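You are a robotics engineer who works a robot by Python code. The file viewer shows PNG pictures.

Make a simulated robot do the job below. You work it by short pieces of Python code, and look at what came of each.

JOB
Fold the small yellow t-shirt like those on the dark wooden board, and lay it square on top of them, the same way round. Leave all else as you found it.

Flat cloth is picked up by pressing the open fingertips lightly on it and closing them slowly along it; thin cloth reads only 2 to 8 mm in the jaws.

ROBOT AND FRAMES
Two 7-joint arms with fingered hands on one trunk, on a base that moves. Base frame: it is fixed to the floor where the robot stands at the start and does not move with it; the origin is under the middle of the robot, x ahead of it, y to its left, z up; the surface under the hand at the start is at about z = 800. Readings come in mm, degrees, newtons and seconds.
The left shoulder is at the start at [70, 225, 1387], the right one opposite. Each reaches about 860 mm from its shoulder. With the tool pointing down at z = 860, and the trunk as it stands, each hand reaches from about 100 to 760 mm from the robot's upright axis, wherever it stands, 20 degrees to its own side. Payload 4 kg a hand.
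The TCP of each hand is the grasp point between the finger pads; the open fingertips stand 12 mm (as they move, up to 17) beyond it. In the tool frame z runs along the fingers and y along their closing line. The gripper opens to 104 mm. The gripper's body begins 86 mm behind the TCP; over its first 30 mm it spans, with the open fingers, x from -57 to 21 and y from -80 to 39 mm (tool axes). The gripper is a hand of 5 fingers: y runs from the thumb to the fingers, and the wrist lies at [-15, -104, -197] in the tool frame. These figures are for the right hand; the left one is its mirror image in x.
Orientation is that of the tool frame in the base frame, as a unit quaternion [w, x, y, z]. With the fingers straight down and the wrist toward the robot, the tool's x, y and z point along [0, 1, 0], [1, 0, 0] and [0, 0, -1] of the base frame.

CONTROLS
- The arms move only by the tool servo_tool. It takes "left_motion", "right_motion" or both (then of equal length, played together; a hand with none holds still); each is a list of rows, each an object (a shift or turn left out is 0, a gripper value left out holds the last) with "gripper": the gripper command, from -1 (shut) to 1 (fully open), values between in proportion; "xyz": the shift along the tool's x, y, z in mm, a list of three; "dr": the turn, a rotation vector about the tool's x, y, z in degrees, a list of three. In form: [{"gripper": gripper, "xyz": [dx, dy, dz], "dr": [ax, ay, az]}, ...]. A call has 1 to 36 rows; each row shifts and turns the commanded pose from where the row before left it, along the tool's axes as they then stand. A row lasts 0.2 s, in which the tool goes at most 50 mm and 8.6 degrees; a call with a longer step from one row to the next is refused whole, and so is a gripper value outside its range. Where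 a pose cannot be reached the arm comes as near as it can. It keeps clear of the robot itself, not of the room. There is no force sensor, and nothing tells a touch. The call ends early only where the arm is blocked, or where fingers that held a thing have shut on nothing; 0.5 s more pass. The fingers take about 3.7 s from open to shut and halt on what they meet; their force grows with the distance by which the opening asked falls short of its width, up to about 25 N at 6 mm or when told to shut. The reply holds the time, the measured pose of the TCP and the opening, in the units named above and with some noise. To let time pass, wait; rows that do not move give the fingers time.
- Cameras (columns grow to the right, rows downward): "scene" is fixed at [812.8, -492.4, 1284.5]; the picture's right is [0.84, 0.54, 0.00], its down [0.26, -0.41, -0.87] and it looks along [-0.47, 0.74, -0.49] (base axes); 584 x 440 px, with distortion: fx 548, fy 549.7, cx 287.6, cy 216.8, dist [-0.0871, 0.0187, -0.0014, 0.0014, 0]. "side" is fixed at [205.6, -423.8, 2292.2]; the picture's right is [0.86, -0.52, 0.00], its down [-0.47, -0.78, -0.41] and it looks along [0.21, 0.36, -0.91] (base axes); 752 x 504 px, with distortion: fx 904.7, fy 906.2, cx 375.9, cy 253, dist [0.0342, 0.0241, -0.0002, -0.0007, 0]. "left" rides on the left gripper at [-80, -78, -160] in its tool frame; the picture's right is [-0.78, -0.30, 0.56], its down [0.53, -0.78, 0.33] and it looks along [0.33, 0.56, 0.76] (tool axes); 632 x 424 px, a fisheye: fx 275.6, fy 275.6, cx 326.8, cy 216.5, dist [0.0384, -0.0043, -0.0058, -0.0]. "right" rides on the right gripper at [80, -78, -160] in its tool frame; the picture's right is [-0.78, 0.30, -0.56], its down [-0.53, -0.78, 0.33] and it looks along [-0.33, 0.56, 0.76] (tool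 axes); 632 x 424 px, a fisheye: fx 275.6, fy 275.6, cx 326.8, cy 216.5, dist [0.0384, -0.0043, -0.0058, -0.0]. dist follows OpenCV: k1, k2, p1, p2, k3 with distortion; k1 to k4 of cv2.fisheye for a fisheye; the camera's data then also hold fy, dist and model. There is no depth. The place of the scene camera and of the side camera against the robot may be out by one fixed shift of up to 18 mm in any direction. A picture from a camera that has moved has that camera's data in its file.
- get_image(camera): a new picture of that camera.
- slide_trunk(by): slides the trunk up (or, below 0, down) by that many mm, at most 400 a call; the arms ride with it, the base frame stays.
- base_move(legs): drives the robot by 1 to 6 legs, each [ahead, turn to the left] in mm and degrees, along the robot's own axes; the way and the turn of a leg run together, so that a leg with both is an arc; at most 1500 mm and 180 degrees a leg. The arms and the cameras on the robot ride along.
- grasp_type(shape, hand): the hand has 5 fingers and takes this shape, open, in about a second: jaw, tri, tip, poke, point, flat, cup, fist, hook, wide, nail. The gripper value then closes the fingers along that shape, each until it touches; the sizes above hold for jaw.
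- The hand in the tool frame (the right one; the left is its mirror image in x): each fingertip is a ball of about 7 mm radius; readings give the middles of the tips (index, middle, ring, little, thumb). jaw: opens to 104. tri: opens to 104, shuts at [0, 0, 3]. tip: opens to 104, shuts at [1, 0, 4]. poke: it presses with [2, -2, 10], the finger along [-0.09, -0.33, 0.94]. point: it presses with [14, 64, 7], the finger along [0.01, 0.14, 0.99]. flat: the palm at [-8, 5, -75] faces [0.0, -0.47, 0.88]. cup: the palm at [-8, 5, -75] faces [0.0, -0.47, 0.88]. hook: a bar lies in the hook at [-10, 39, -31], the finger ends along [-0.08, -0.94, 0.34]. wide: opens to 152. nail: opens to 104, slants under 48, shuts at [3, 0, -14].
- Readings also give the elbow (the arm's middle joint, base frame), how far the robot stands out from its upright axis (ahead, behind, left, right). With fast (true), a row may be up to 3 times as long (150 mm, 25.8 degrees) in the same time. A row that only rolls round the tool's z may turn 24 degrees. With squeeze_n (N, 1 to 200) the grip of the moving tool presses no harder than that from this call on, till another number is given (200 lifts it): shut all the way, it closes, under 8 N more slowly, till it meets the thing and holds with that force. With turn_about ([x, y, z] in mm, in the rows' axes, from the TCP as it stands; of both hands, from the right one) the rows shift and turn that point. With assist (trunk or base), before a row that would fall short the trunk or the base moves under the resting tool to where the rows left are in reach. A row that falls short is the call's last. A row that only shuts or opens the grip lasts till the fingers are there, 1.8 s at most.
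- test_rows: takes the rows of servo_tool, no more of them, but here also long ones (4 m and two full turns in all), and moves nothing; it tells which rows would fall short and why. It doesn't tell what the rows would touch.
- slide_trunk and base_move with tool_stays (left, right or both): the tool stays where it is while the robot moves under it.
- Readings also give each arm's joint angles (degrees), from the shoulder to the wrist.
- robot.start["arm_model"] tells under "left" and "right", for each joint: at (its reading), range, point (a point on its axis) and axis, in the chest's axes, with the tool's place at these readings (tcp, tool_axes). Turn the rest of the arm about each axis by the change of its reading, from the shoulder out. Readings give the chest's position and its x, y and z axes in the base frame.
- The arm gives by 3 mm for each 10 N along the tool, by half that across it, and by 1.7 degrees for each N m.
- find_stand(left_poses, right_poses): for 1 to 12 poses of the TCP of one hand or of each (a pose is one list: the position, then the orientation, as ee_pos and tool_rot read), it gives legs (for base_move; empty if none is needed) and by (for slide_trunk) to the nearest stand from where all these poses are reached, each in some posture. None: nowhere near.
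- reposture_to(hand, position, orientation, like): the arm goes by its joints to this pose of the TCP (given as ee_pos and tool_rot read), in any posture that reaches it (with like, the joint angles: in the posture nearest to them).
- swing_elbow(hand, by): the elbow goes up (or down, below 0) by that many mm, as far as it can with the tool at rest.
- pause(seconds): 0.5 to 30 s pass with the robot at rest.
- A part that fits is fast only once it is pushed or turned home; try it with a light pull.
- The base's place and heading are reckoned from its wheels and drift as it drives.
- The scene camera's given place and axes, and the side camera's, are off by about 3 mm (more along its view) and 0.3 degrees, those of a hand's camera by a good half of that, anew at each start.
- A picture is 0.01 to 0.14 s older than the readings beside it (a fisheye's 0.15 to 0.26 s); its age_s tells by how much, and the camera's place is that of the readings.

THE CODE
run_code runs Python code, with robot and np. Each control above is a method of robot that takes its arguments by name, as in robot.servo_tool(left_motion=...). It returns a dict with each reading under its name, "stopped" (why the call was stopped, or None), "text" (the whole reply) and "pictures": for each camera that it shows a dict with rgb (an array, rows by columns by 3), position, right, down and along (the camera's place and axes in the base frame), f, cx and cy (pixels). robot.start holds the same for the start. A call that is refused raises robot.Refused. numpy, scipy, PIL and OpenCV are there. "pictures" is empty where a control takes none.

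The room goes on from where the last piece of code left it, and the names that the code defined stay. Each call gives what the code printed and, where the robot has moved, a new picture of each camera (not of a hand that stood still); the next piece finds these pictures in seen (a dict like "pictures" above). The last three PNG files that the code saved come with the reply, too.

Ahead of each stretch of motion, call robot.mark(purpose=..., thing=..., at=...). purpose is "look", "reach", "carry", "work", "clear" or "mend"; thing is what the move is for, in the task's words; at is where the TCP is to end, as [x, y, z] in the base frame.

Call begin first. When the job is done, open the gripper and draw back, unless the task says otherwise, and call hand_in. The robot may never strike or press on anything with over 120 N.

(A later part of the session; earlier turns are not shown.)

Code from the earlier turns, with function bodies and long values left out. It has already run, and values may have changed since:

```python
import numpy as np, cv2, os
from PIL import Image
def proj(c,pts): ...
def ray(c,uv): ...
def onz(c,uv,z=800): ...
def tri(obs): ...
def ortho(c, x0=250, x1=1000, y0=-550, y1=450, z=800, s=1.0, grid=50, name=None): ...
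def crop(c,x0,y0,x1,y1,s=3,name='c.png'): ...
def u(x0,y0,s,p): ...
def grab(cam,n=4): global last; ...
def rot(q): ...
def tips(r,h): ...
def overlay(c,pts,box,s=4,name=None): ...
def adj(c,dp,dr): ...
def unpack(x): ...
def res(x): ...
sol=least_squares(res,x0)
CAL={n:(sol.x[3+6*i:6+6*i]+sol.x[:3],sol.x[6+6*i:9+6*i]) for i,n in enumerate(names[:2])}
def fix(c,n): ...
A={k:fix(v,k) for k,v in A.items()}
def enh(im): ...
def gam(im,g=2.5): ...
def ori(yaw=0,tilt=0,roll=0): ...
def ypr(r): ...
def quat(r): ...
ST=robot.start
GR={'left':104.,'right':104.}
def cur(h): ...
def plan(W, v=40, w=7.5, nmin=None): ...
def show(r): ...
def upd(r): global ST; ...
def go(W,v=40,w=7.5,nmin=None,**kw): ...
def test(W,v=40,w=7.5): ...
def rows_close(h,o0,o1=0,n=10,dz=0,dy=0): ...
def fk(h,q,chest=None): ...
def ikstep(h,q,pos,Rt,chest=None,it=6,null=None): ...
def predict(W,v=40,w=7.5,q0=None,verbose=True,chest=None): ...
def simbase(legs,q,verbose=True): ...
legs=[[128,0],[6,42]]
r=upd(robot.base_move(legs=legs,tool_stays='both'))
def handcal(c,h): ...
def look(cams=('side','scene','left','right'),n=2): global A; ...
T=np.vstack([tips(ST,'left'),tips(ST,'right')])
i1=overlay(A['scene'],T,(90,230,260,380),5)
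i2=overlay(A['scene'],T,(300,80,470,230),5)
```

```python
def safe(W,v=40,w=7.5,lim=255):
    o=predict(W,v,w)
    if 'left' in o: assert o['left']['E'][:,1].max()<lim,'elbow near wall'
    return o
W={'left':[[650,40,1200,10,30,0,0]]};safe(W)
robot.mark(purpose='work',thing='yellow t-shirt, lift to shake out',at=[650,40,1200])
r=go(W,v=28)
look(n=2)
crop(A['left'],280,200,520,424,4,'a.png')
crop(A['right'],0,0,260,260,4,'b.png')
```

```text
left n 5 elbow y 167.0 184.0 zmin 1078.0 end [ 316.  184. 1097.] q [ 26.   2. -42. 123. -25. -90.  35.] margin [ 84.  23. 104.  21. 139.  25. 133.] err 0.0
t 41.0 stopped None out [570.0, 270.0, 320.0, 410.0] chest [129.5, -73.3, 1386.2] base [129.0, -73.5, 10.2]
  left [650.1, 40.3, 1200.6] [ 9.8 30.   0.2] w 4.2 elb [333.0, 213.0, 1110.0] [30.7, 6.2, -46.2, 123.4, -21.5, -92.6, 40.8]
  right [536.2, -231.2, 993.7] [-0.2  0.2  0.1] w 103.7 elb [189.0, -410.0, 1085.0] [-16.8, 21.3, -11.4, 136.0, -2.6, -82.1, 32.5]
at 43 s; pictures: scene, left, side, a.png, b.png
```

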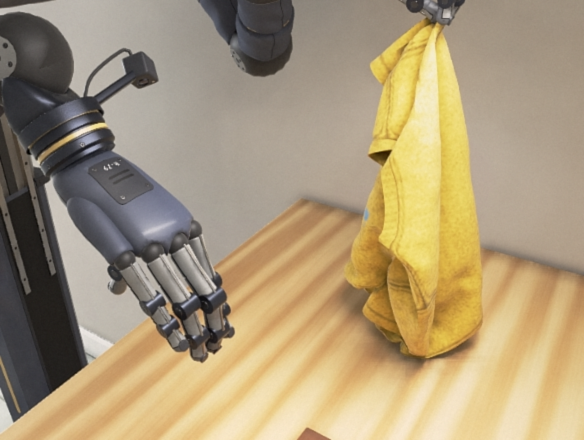

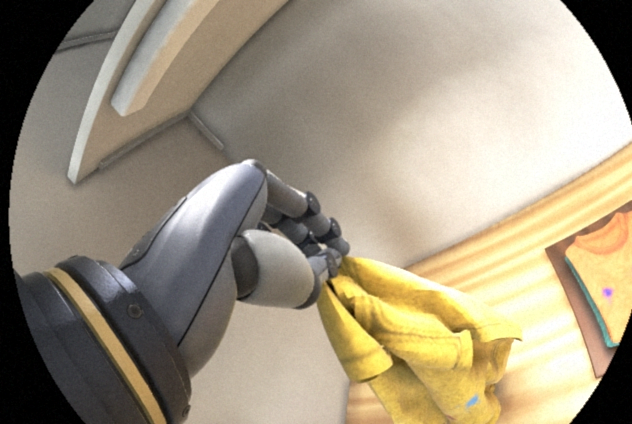

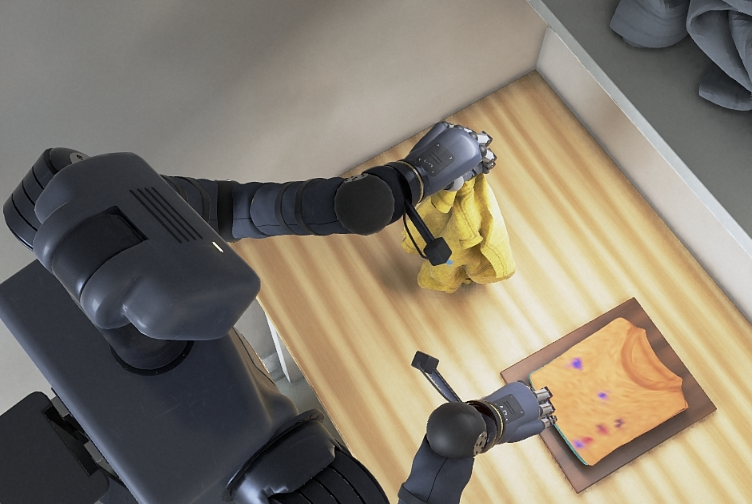

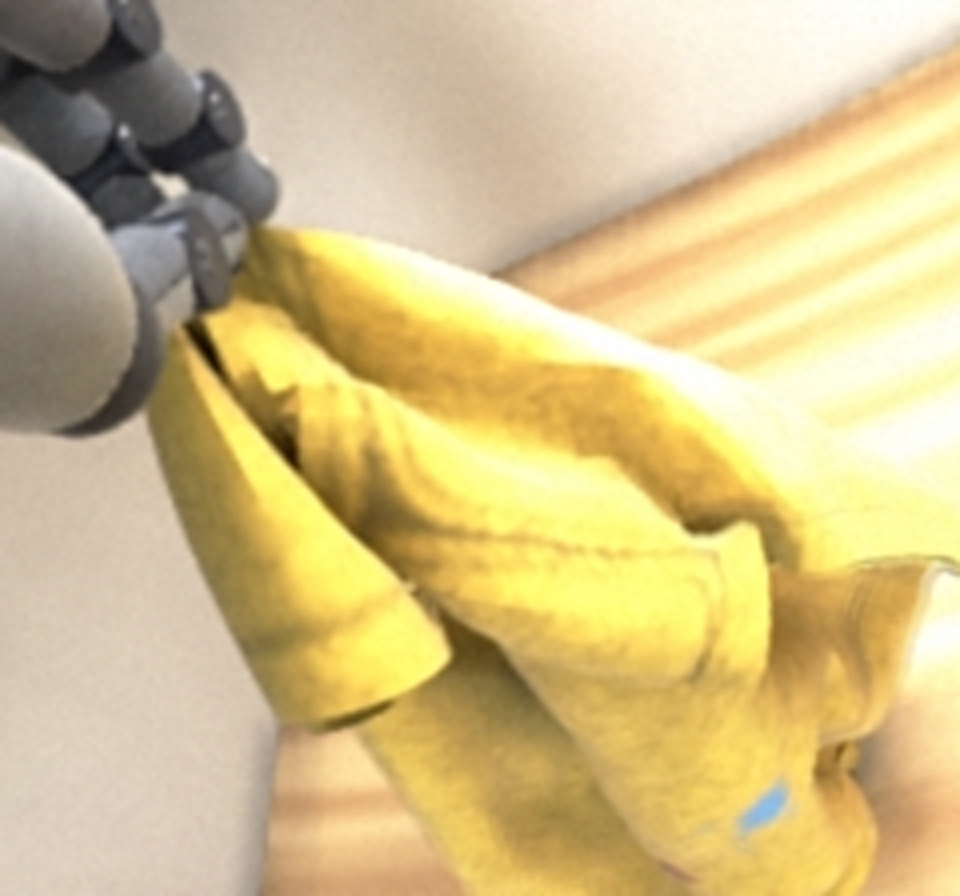

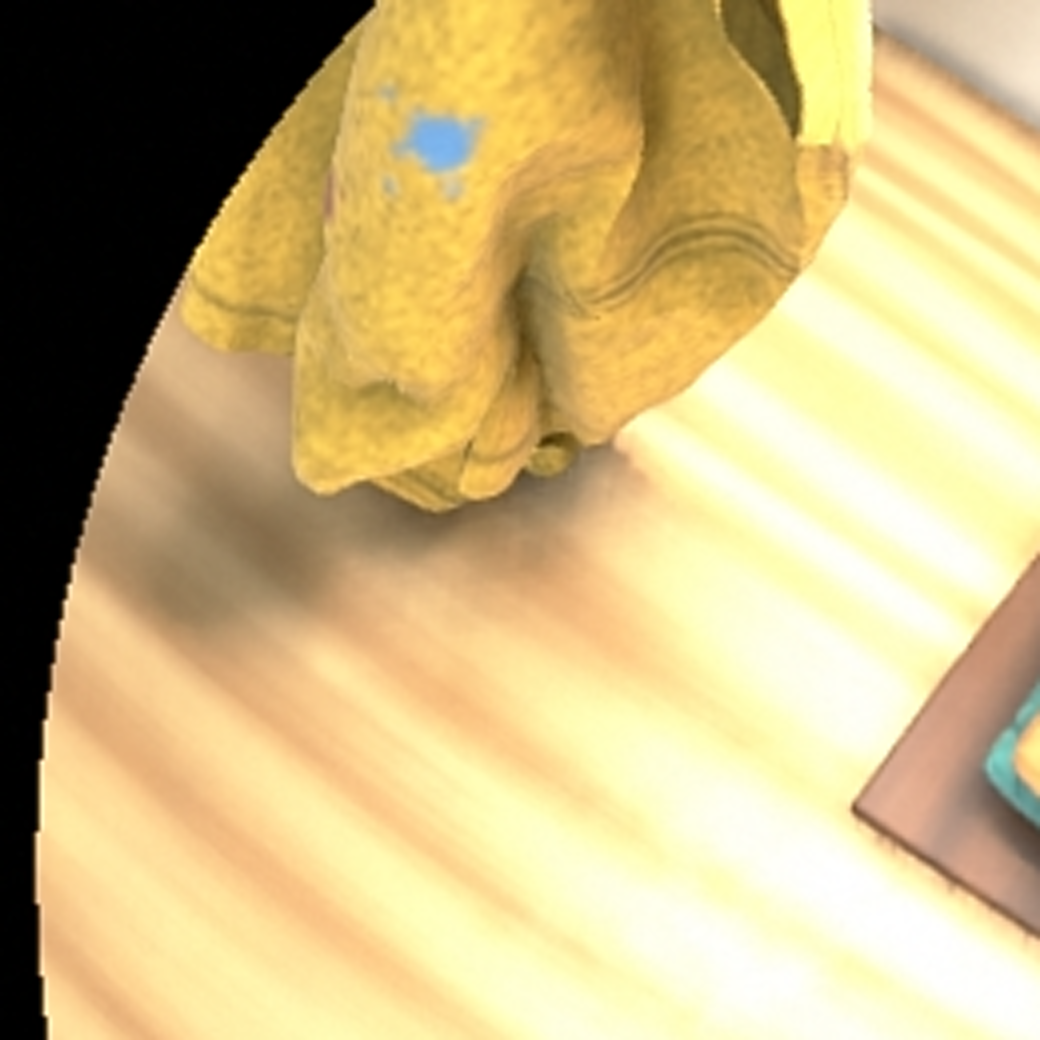

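```python
look(n=4)
a=crop(A['scene'],330,0,500,370,3,None);Image.fromarray(np.hstack([a,enh(a)])).save('a.png')
a=crop(A['scene'],335,170,495,370,5,None);Image.fromarray(np.hstack([a,enh(a)])).save('b.png')
a=crop(A['side'],390,160,530,305,6,None);Image.fromarray(np.hstack([a,enh(a)])).save('c.png')
```

```text
at 43 s; pictures: a.png, b.png, c.png
```

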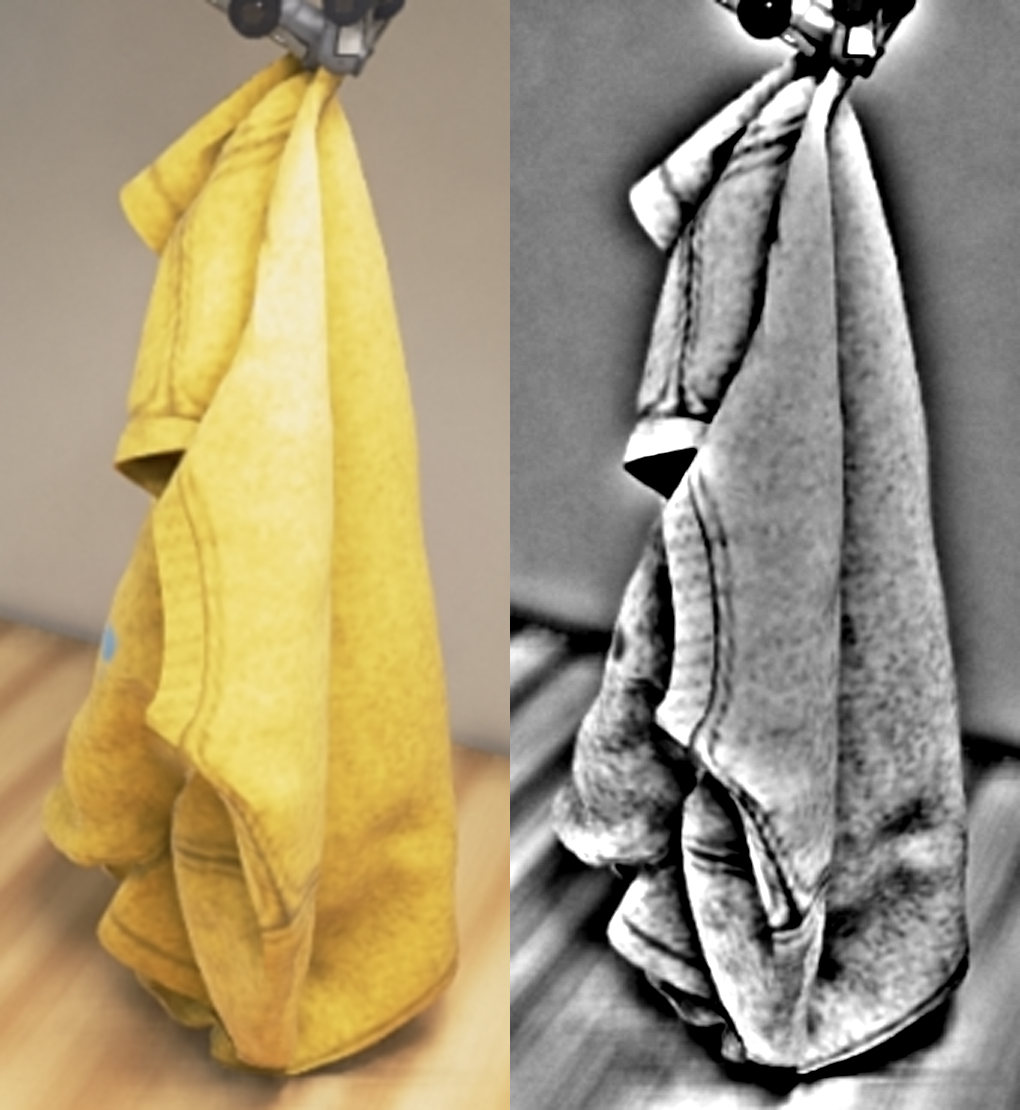

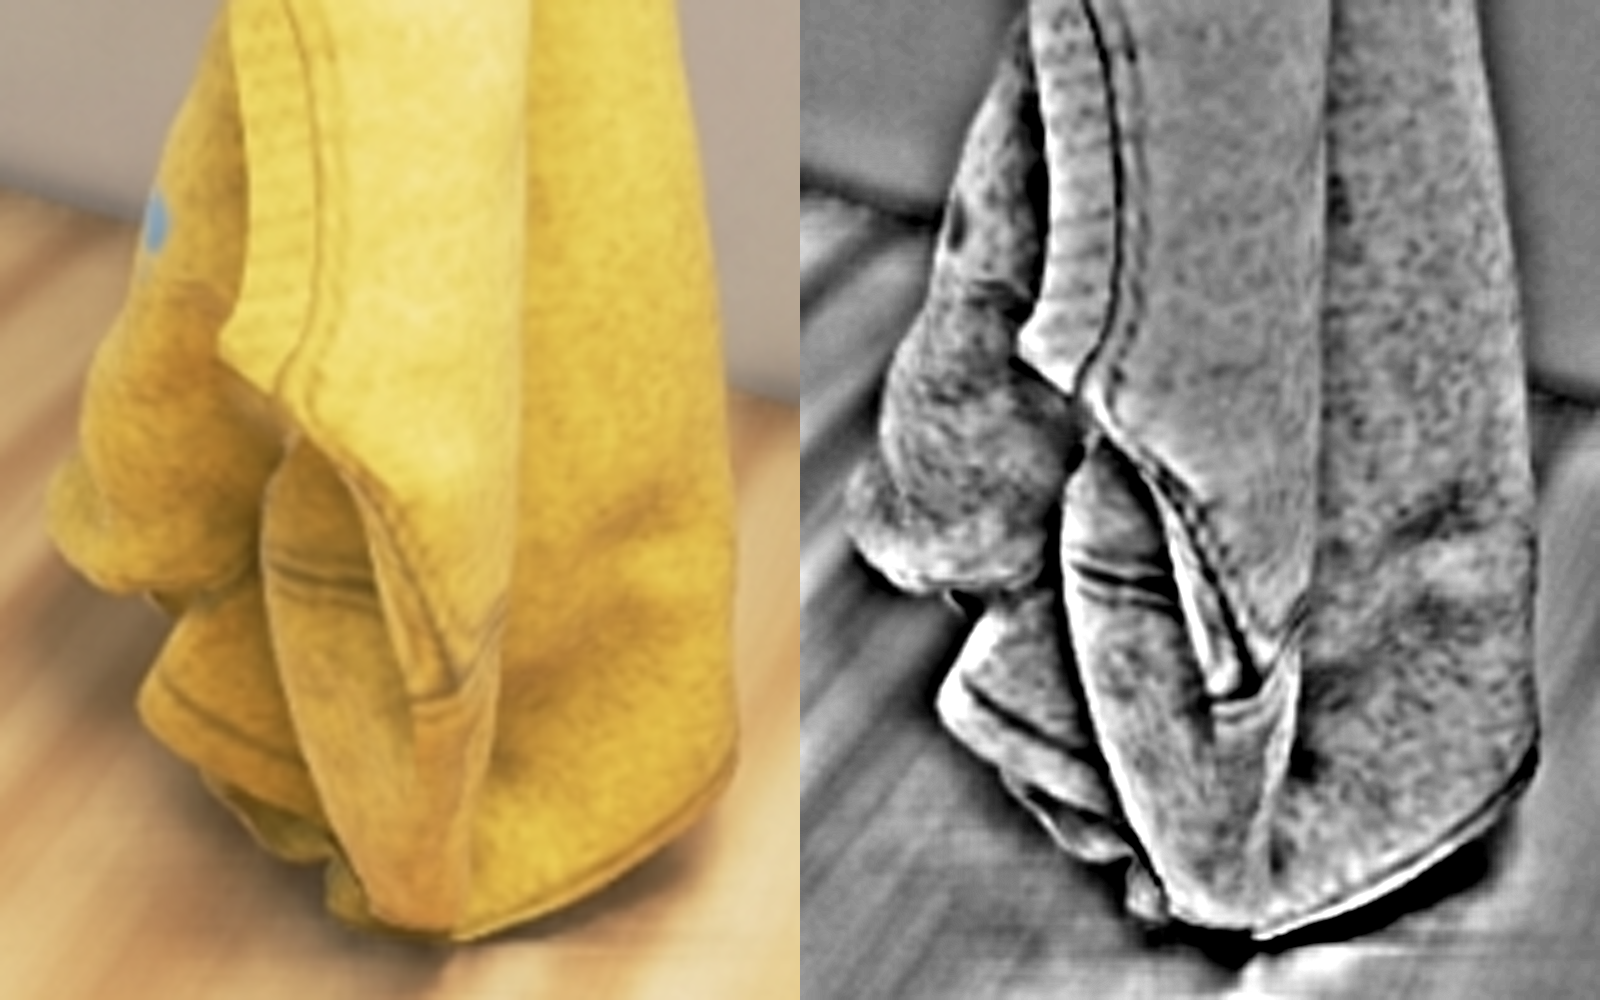

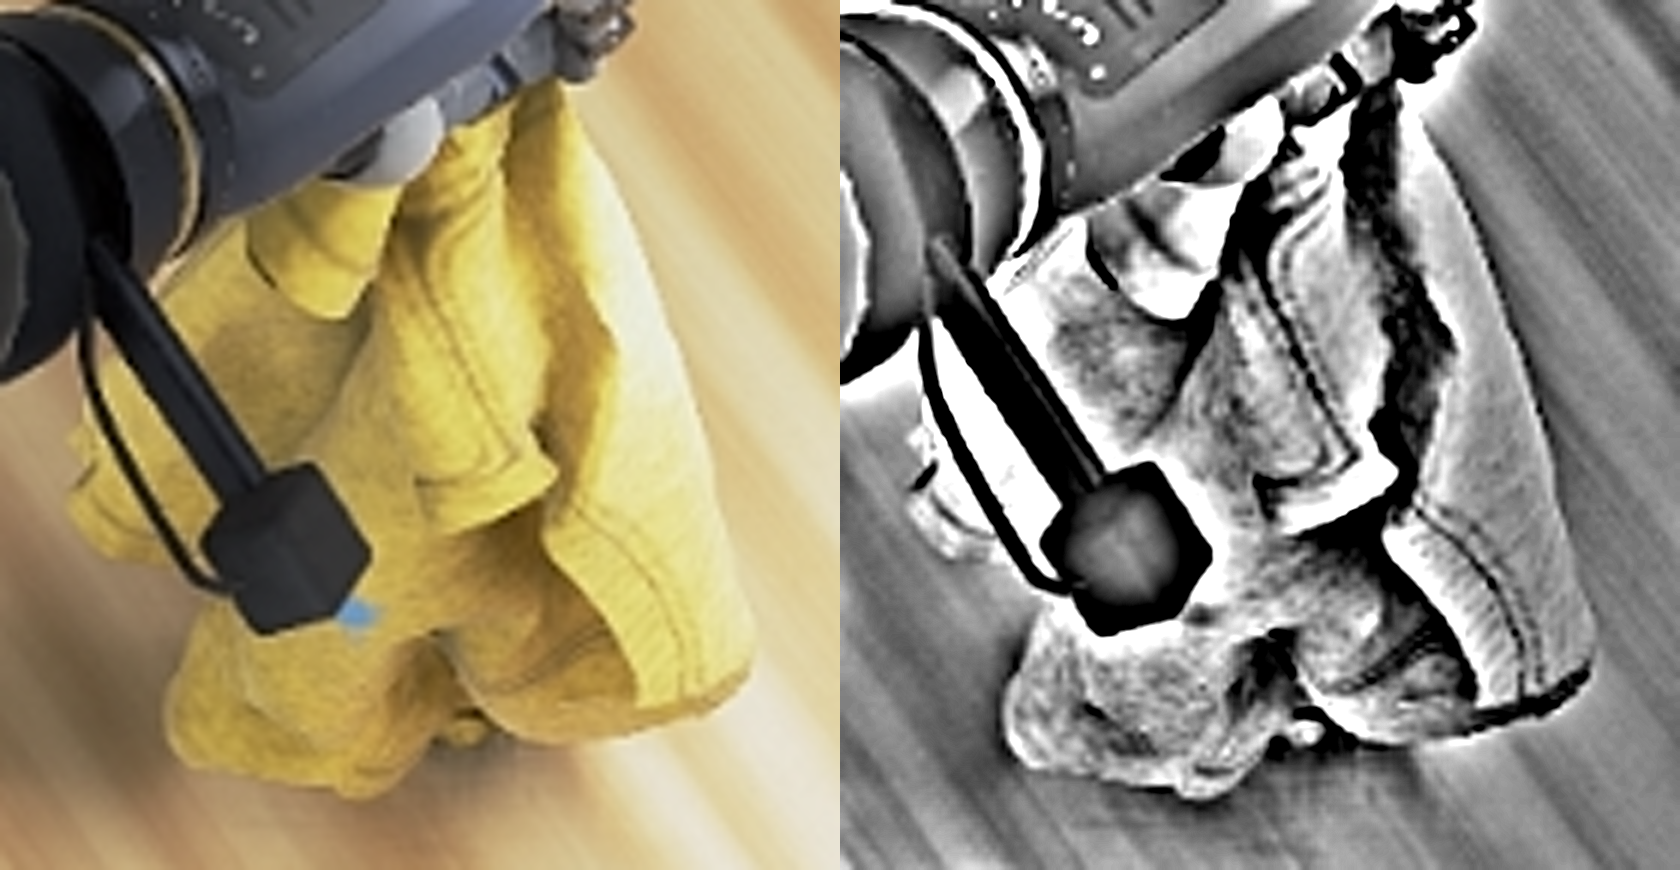

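```python
Sc=A['scene'];S=A['side'];Rr=A['right'];L=A['left']
def epi(c1,uv,c2,box,s,ds=np.arange(450,800,20)):
    im=crop(c2,*box,s,None).copy()
    for j,w_ in enumerate(uv):
        d=ray(c1,w_)[0]
        for t in ds:
            p=c1['position']+d*t;q=proj(c2,p)[0];xy=(int((q[0]-box[0]+.5)*s),int((q[1]-box[1]+.5)*s))
            cv2.circle(im,xy,2,[(255,0,0),(0,0,255),(0,160,0),(255,0,255)][j%4],-1)
            if t%60==30: cv2.putText(im,str(int(t)),xy,0,.4,(0,0,0),1)
    return im
pp=[u(335,170,5,(218,348)),u(335,170,5,(415,708)),u(335,170,5,(460,690)),u(335,170,5,(278,398))]
Image.fromarray(epi(Sc,pp,dict(Rr,rgb=gam(Rr['rgb'],1.5)),(110,0,250,140),7)).save('a.png')
Image.fromarray(epi(Sc,pp,S,(440,220,540,310),9)).save('b.png')
Image.fromarray(epi(Sc,pp,dict(L,rgb=gam(L['rgb'],1.5)),(440,300,560,420),8)).save('c.png')
for w_ in pp: print([(t,(Sc['position']+ray(Sc,w_)[0]*t).round().tolist()) for t in (510,570,630)])
```

```text
[(510, [658.0, -77.0, 1021.0]), (570, [640.0, -29.0, 990.0]), (630, [622.0, 19.0, 959.0])]
[(510, [710.0, -96.0, 971.0]), (570, [697.0, -50.0, 934.0]), (630, [685.0, -5.0, 898.0])]
[(510, [716.0, -91.0, 975.0]), (570, [704.0, -45.0, 939.0]), (630, [693.0, 1.0, 902.0])]
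[(510, [671.0, -77.0, 1014.0]), (570, [654.0, -29.0, 982.0]), (630, [637.0, 19.0, 950.0])]
at 43 s; pictures: a.png, b.png, c.png
```

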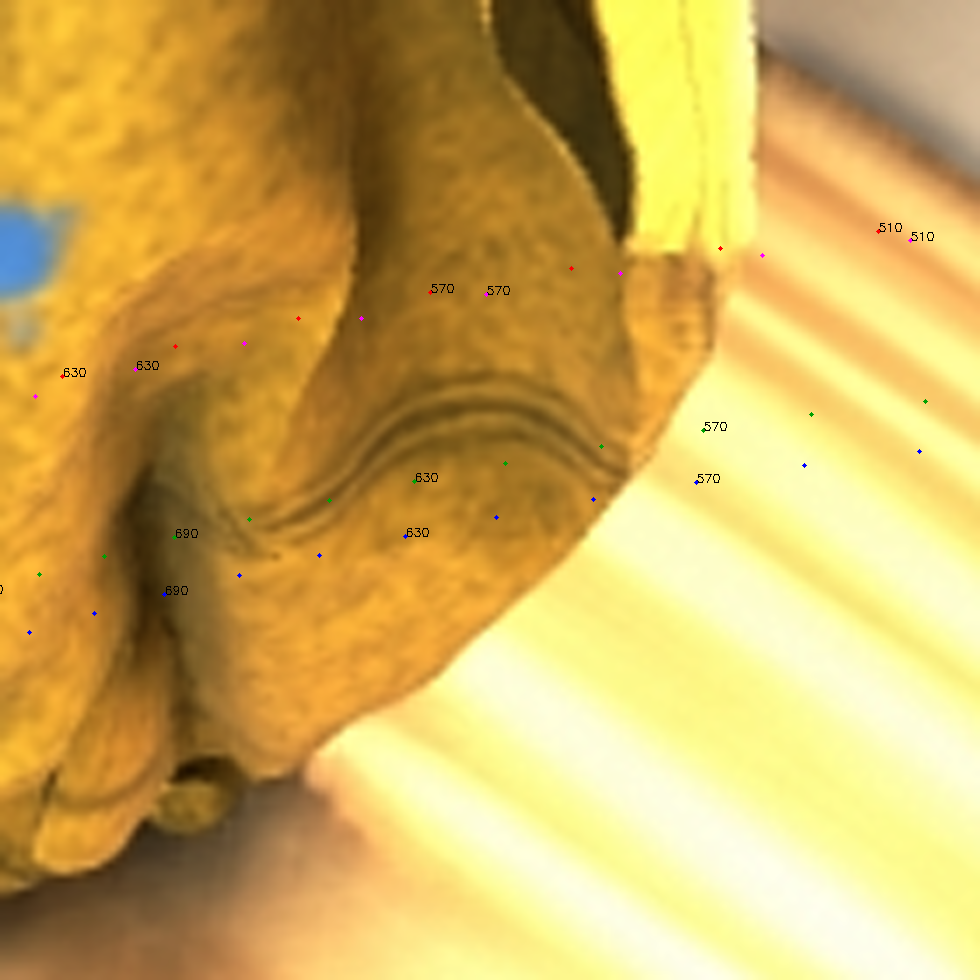

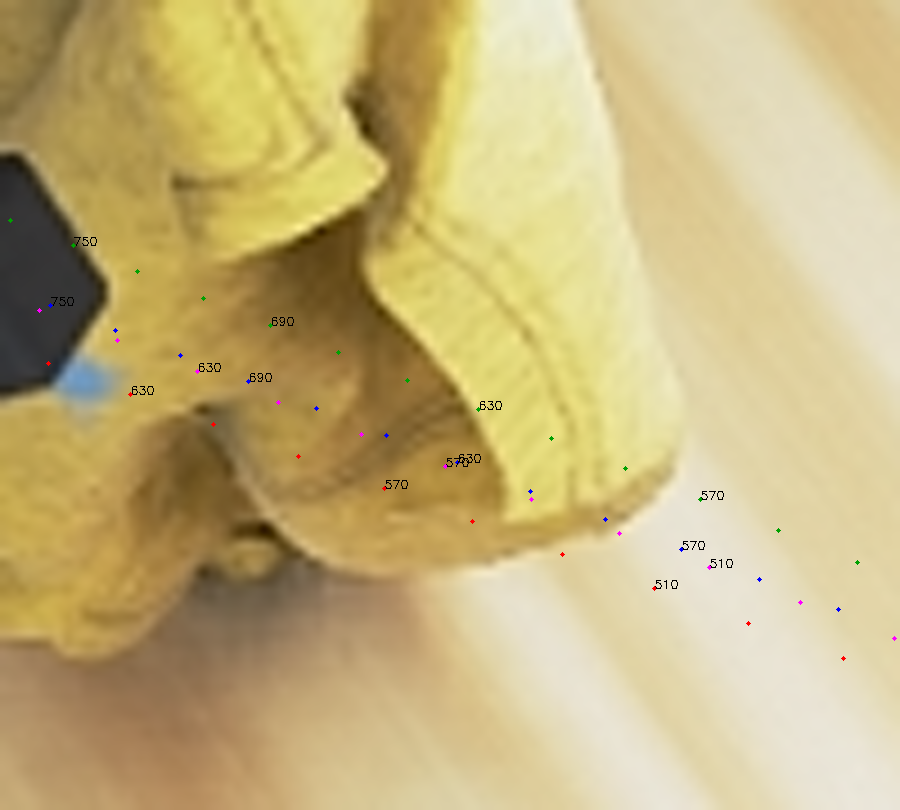

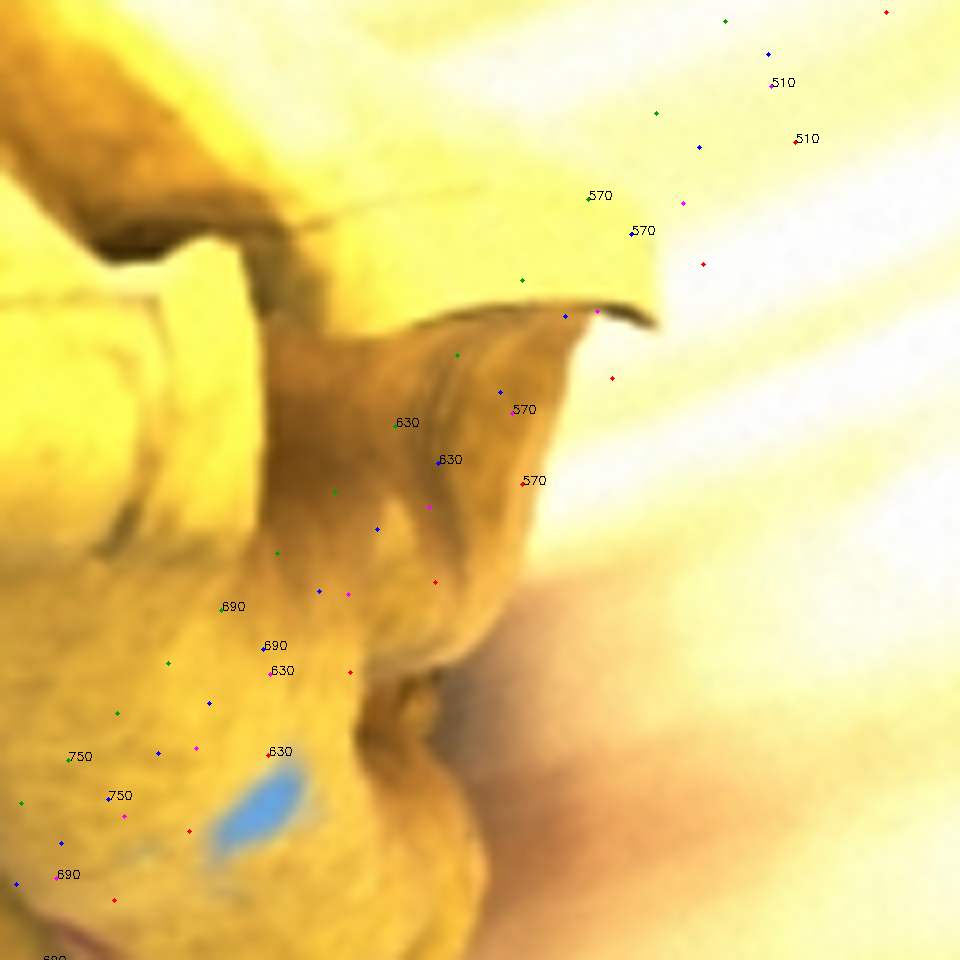

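```python
print(tri([(Sc,u(335,170,5,(275,570))),(Rr,u(110,0,7,(330,500))),(S,u(440,220,9,(310,495)))]))
print(tri([(Sc,u(335,170,5,(378,590))),(Rr,u(110,0,7,(470,403)))]))
W={'right':[[620,-175,985,5,0,30,85],[692,-95,958,5,0,62,72]]};safe(W)
test({'right':W['right']+[[695,-20,930,5,0,62,72]]})
robot.mark(purpose='reach',thing='yellow t-shirt, other shoulder',at=[695,-20,930])
r=go(W)
look(('right','scene','side'),2)
```

```text
(array([651.1,  -7.8, 927.5]), [2.7, 4.1, 4.1])
(array([677.8, -17.1, 937.7]), [2.5, 2.5])
right n 9 elbow y -412.0 -346.0 zmin 1068.0 end [ 301. -346. 1068.] q [  6.  13.  -4.  83.  74. -46.   2.] margin [ 51.  36. 139.  11.  90.  38. 140.] err 0.0
13 every row is in reach
right fingertips at the last pose, as now bent (base frame): [[752.0, -10.0, 934.0], [754.0, -17.0, 919.0], [755.0, -28.0, 906.0], [755.0, -52.0, 901.0], [636.0, -23.0, 929.0]]
t 45.7 stopped None out [620.0, 270.0, 320.0, 360.0] chest [129.2, -73.8, 1386.2] base [129.0, -73.5, 10.2]
  left [649.8, 39.4, 1200.1] [ 9.8 30.   0.2] w 4.2 elb [333.0, 212.0, 1110.0] [30.7, 6.1, -46.2, 123.4, -21.6, -92.6, 40.9]
  right [692.3, -95.6, 958.6] [ 4.9  0.1 62. ] w 70.0 elb [300.0, -343.0, 1067.0] [5.6, 12.5, -3.1, 83.1, 73.6, -46.3, 1.8]
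at 47 s; pictures: scene, right, side
```

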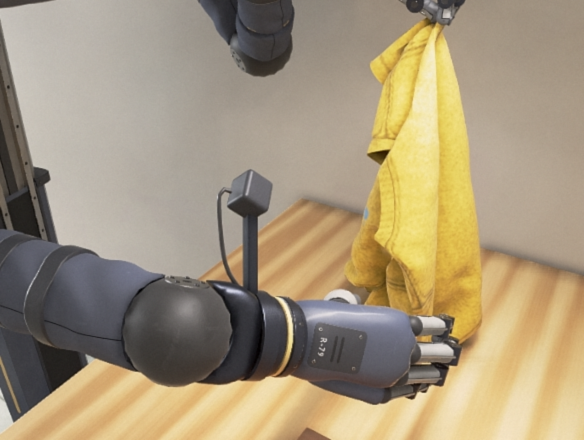

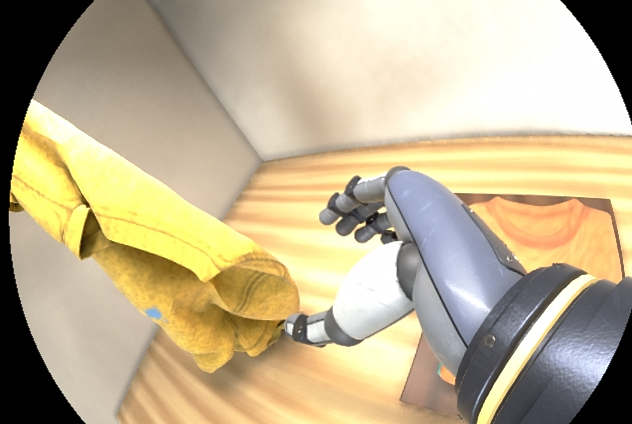

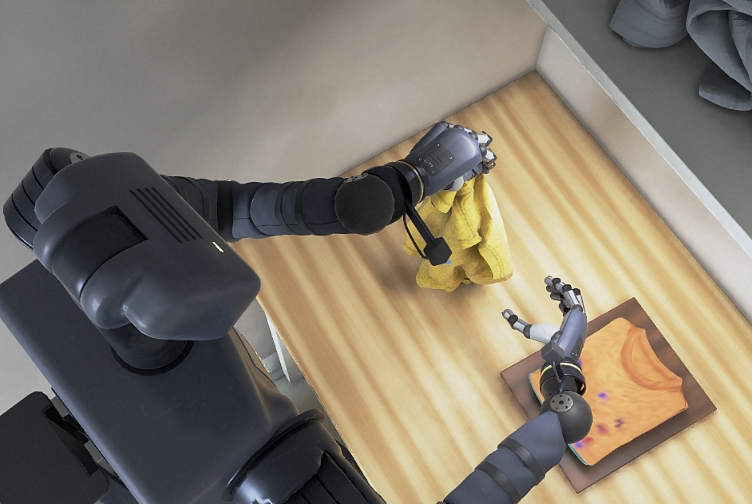

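```python
pts_=np.array([[694,-39,926],[662,-50,996],[678,-17,938],[651,-8,927],[695,-20,930]])
overlay(A['right'],pts_,(160,190,360,380),5,'a.png')
overlay(A['side'],pts_,(450,210,590,340),7,'b.png')
```

```text
at 47 s; pictures: a.png, b.png
```

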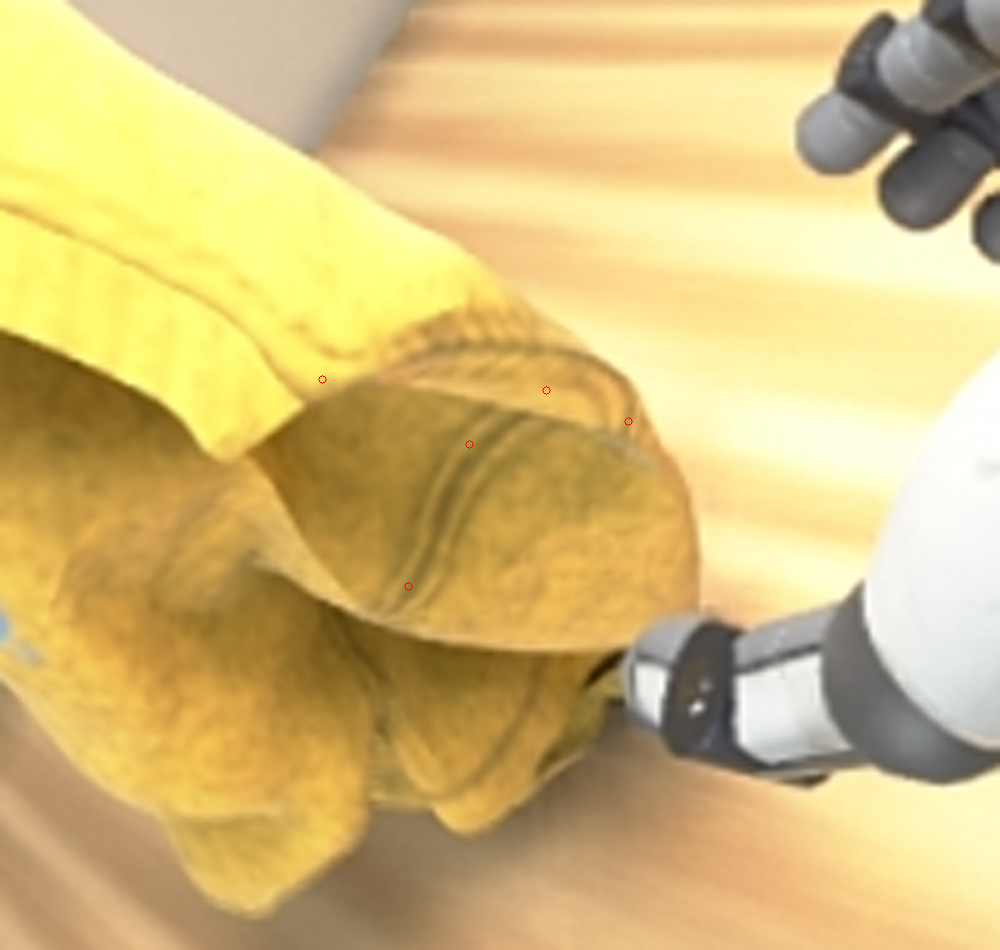

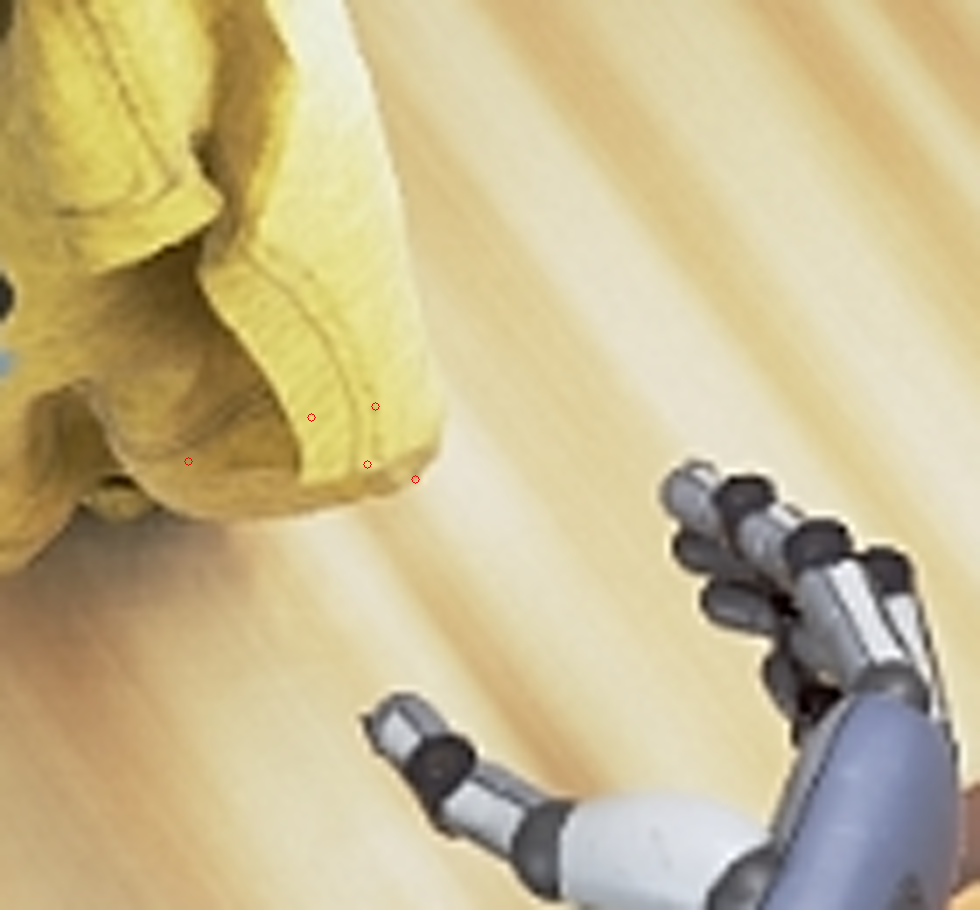

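```python
robot.mark(purpose='reach',thing='yellow t-shirt, other shoulder',at=[694,-18,932])
r=go({'right':[[695,-19,932,5,0,62,64]]},v=22)
r=upd(robot.servo_tool(right_motion=rows_close('right',64,0,11,dy=-2)+[{'gripper':-1}]));GR['right']=0
print(r['right_fingertips'])
look(('right','scene','side'),2)
crop(A['right'],220,170,420,340,5,'a.png')
```

```text
t 48.7 stopped None out [630.0, 270.0, 320.0, 350.0] chest [129.6, -73.4, 1386.8] base [129.0, -73.5, 10.2]
  left [650.1, 39.8, 1199.9] [ 9.8 30.   0.2] w 4.2 elb [332.0, 212.0, 1110.0] [30.6, 6.2, -46.3, 123.3, -21.6, -92.5, 40.9]
  right [694.5, -18.4, 931.7] [ 4.9  0.1 62. ] w 63.7 elb [326.0, -329.0, 1072.0] [10.8, 11.8, -18.3, 75.2, 75.2, -32.3, 3.7]
t 53.9 stopped None out [610.0, 270.0, 320.0, 350.0] chest [129.6, -73.3, 1386.7] base [129.0, -73.5, 10.2]
  left [650.1, 39.8, 1199.8] [ 9.8 30.   0.2] w 4.2 elb [332.0, 213.0, 1110.0] [30.6, 6.2, -46.3, 123.3, -21.6, -92.5, 40.9]
  right [692.6, -19.0, 931.7] [ 4.9  0.1 62. ] w 1.7 elb [325.0, -330.0, 1071.0] [10.4, 11.9, -18.3, 75.7, 74.9, -32.3, 4.0]
[[10.7, 6.2, 4.0], [-11.0, 8.5, 3.0], [-27.2, 3.8, 0.7], [-43.0, 6.3, -12.0], [-0.9, 2.0, -1.1]]
at 55 s; pictures: scene, right, side, a.png
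```

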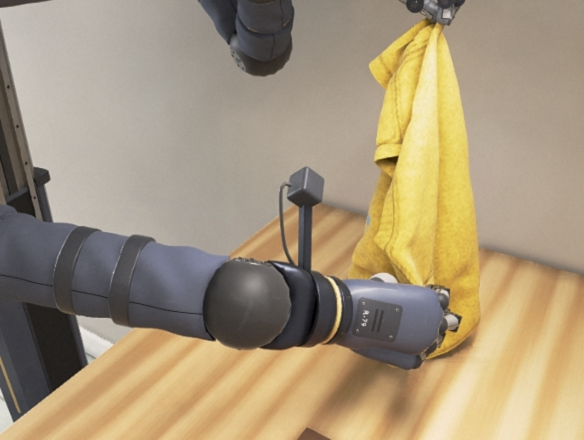

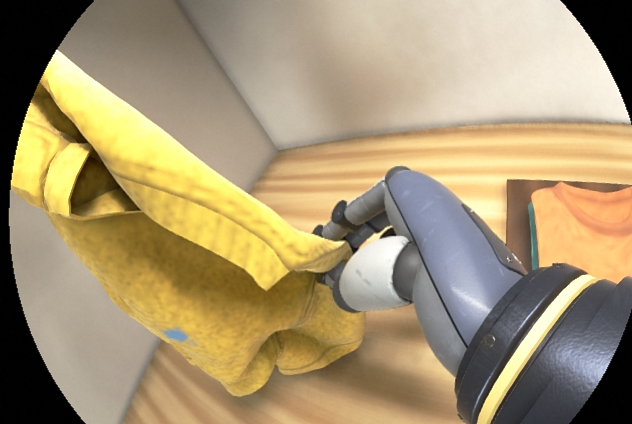

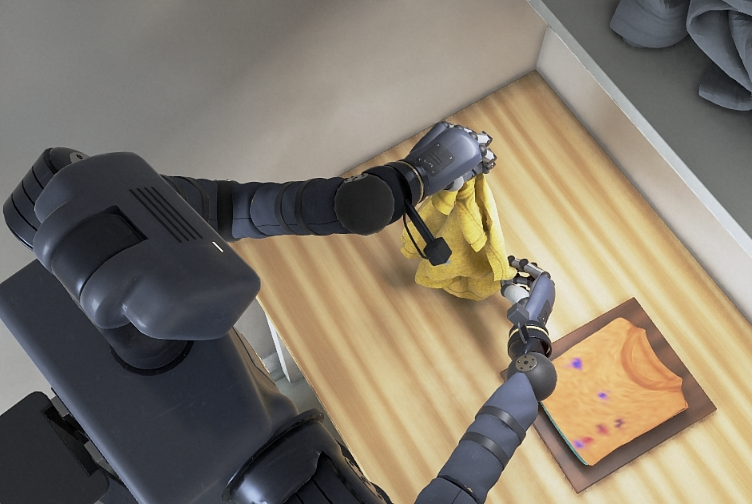

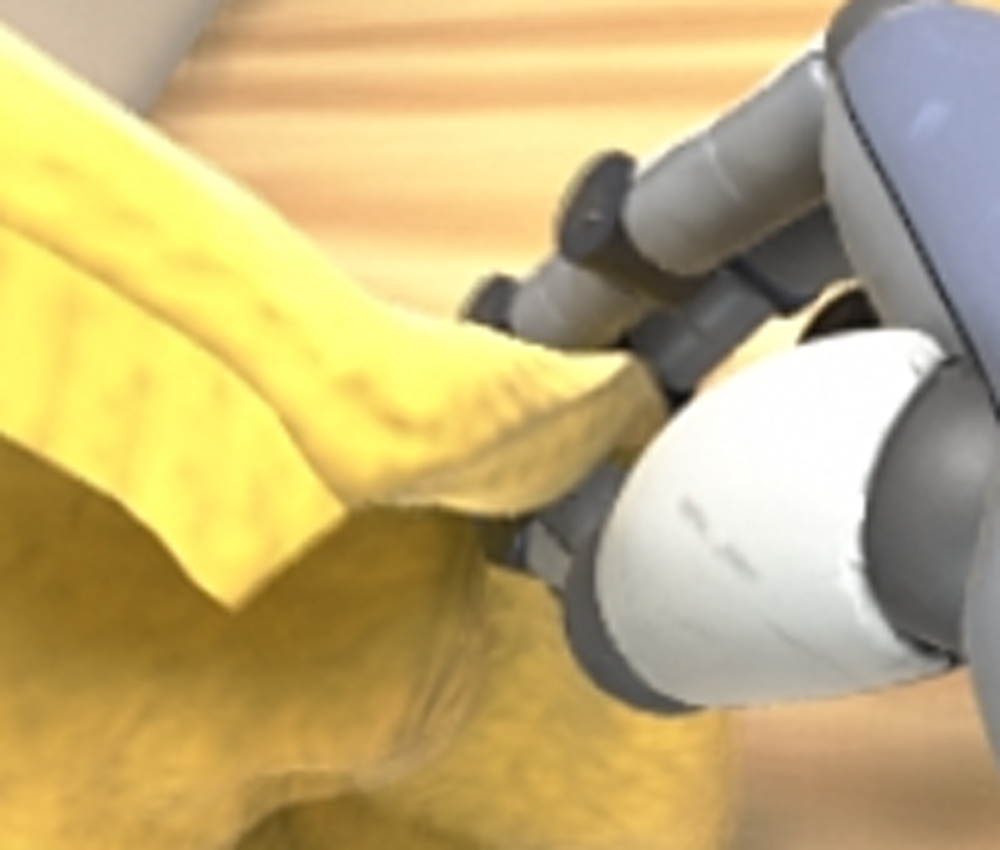

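```python
for yl,tl,rl in ((10,30,0),(20,30,0),(10,30,15),(20,30,15),(15,35,10),(10,25,0)):
    W={'left':[[680,80,1215,(10+yl)/2,tl,rl/2,0],[710,160,1235,yl,tl,rl,0]],'right':[[705,-70,1030,5,10,45,0],[735,-100,1235,8,30,10,0]]}
    print(yl,tl,rl);predict(W)
```

```text
10 30 0
left n 9 elbow y 219.0 282.0 zmin 1114.0 end [ 343.  282. 1141.] q [ 36.  17. -29. 118.  -1. -83.  33.] margin [ 98.  30. 103.  22. 145.  24. 132.] err 0.0
right n 9 elbow y -377.0 -351.0 zmin 1076.0 end [ 430. -351. 1127.] q [ 31.  19. -23. 123.   6. -80.  36.] margin [ 75.  40. 124.  21. 101.  35. 134.] err 0.0
20 30 0
left n 9 elbow y 214.0 255.0 zmin 1114.0 end [ 356.  255. 1139.] q [ 37.  12. -32. 116. -14. -90.  38.] margin [ 98.  29. 103.  22. 143.  22. 131.] err 0.0
right n 9 elbow y -377.0 -351.0 zmin 1076.0 end [ 430. -351. 1127.] q [ 31.  19. -23. 123.   6. -80.  36.] margin [ 75.  40. 124.  21. 101.  35. 134.] err 0.0
10 30 15
left n 9 elbow y 215.0 264.0 zmin 1117.0 end [ 367.  264. 1152.] q [ 41.  14. -38. 114. -16. -93.  31.] margin [ 99.  29. 102.  23. 143.  21. 133.] err 0.0
right n 9 elbow y -377.0 -351.0 zmin 1076.0 end [ 430. -351. 1127.] q [ 31.  19. -23. 123.   6. -80.  36.] margin [ 75.  40. 124.  21. 101.  35. 134.] err 0.0
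20 30 15
left n 9 elbow y 209.0 238.0 zmin 1117.0 end [ 382.  238. 1155.] q [ 42.   9. -40. 110. -25. -99.  35.] margin [ 99.  28. 101.  23. 138.  15. 132.] err 0.0
right n 9 elbow y -377.0 -351.0 zmin 1076.0 end [ 430. -351. 1127.] q [ 31.  19. -23. 123.   6. -80.  36.] margin [ 75.  40. 124.  21. 101.  35. 134.] err 0.0
15 35 10
left n 9 elbow y 218.0 264.0 zmin 1113.0 end [ 355.  264. 1141.] q [ 38.  14. -38. 116. -21. -89.  37.] margin [ 98.  30. 101.  22. 138.  24. 131.] err 0.0
right n 9 elbow y -377.0 -351.0 zmin 1076.0 end [ 430. -351. 1127.] q [ 31.  19. -23. 123.   6. -80.  36.] margin [ 75.  40. 124.  21. 101.  35. 134.] err 0.0
10 25 0
left n 9 elbow y 215.0 270.0 zmin 1117.0 end [ 357.  270. 1146.] q [ 39.  14. -27. 116.   1. -89.  30.] margin [ 99.  29. 104.  22. 147.  21. 133.] err 0.0
right n 9 elbow y -377.0 -351.0 zmin 1076.0 end [ 430. -351. 1127.] q [ 31.  19. -23. 123.   6. -80.  36.] margin [ 75.  40. 124.  21. 101.  35. 134.] err 0.0
at 55 s; pictures: none, as the robot has not moved
```

```python
W={'left':[[672,70,1215,14,30,4,0],[692,105,1232,17,32,8,0],[700,122,1245,18,33,10,0]],
   'right':[[702,-70,1000,5,8,52,0],[722,-135,1130,6,22,30,0],[735,-135,1245,8,33,10,0]]}
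safe(W)
robot.mark(purpose='work',thing='yellow t-shirt, spread by the shoulders',at=[735,-135,1245])
r=go(W,v=26)
look(n=2)
a=crop(A['scene'],330,0,584,400,2.5,'a.png')
```

```text
left n 9 elbow y 211.0 227.0 zmin 1117.0 end [ 377.  227. 1147.] q [ 41.   7. -42. 114. -26. -98.  37.] margin [ 99.  28. 102.  23. 138.  17. 132.] err 0.0
right n 9 elbow y -412.0 -357.0 zmin 1076.0 end [ 417. -382. 1127.] q [ 28.  24. -19. 126.   9. -76.  35.] margin [ 74.  40. 128.  18.  97.  39. 137.] err 0.0
t 58.1 stopped None out [630.0, 270.0, 320.0, 420.0] chest [129.7, -72.9, 1386.1] base [129.0, -73.5, 10.2]
  left [699.9, 122.6, 1245.0] [18.2 33.   9.8] w 4.2 elb [377.0, 227.0, 1147.0] [40.9, 7.1, -41.7, 114.3, -25.8, -97.9, 37.0]
  right [736.0, -133.8, 1245.0] [ 8.  32.4 10.2] w 0.8 elb [418.0, -375.0, 1125.0] [28.1, 22.9, -17.9, 126.1, 9.8, -76.7, 33.5]
at 60 s; pictures: scene, right, left, side, a.png
```

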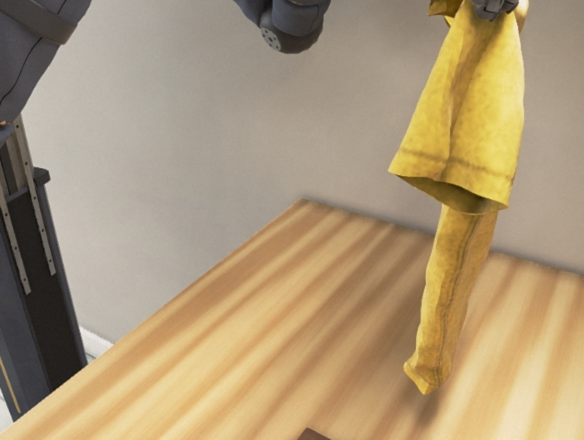

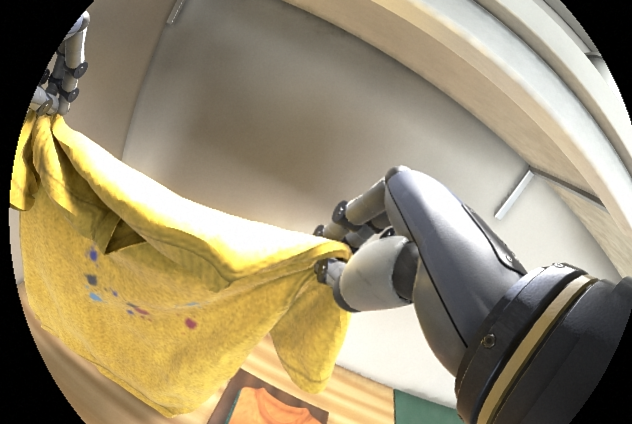

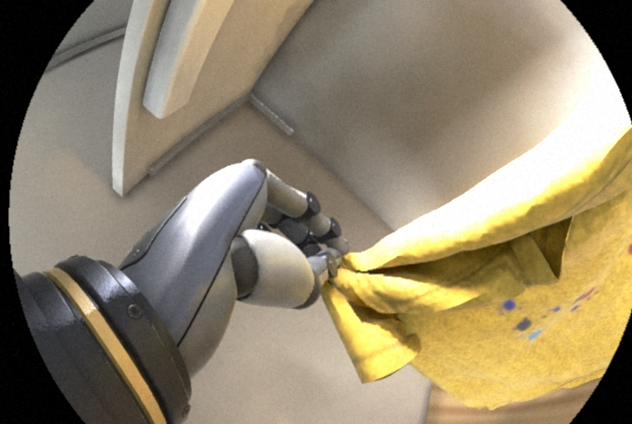

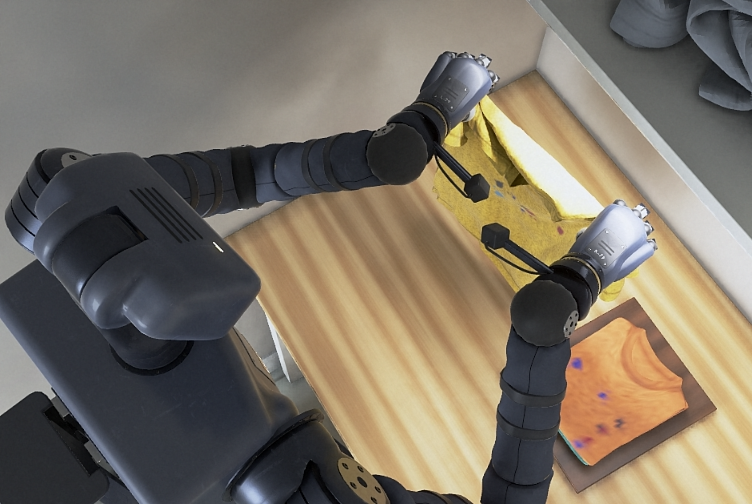

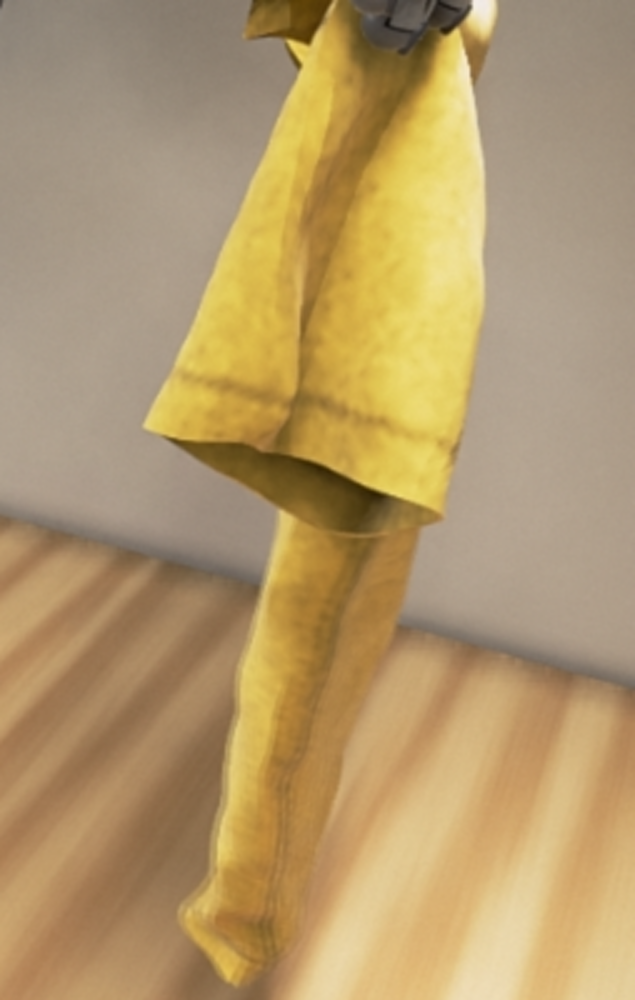

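```python
def planeview(c,o,ex,ey,w,h,s=1.5,grid=50):
    W=int(w*s);H=int(h*s);jj,ii=np.meshgrid(np.arange(W),np.arange(H))
    P=o+jj[...,None]/s*np.array(ex)+ii[...,None]/s*np.array(ey)
    uv=proj(c,P.reshape(-1,3)).reshape(H,W,2).astype(np.float32)
    im=cv2.remap(c['rgb'],uv[...,0],uv[...,1],cv2.INTER_CUBIC)
    if grid:
        ov=im.copy()
        for a in range(0,int(w),grid): cv2.line(ov,(int(a*s),0),(int(a*s),H),(0,0,255),1)
        for a in range(0,int(h),grid): cv2.line(ov,(0,int(a*s)),(W,int(a*s)),(0,0,255),1)
        im=cv2.addWeighted(ov,.25,im,.75,0)
    return im
pl=np.array(ST['left_ee_pos']);pr=np.array(ST['right_ee_pos']);ex=(pr-pl);ex[2]=0;ex/=np.linalg.norm(ex)
o=pl-ex*100;o[2]=1300
Image.fromarray(np.hstack([planeview(A[k],o,ex,[0,0,-1],480,500,1.8) for k in('left','right')])).save('a.png')
crop(A['side'],420,70,660,320,4,'b.png')
```

```text
at 60 s; pictures: a.png, b.png
```

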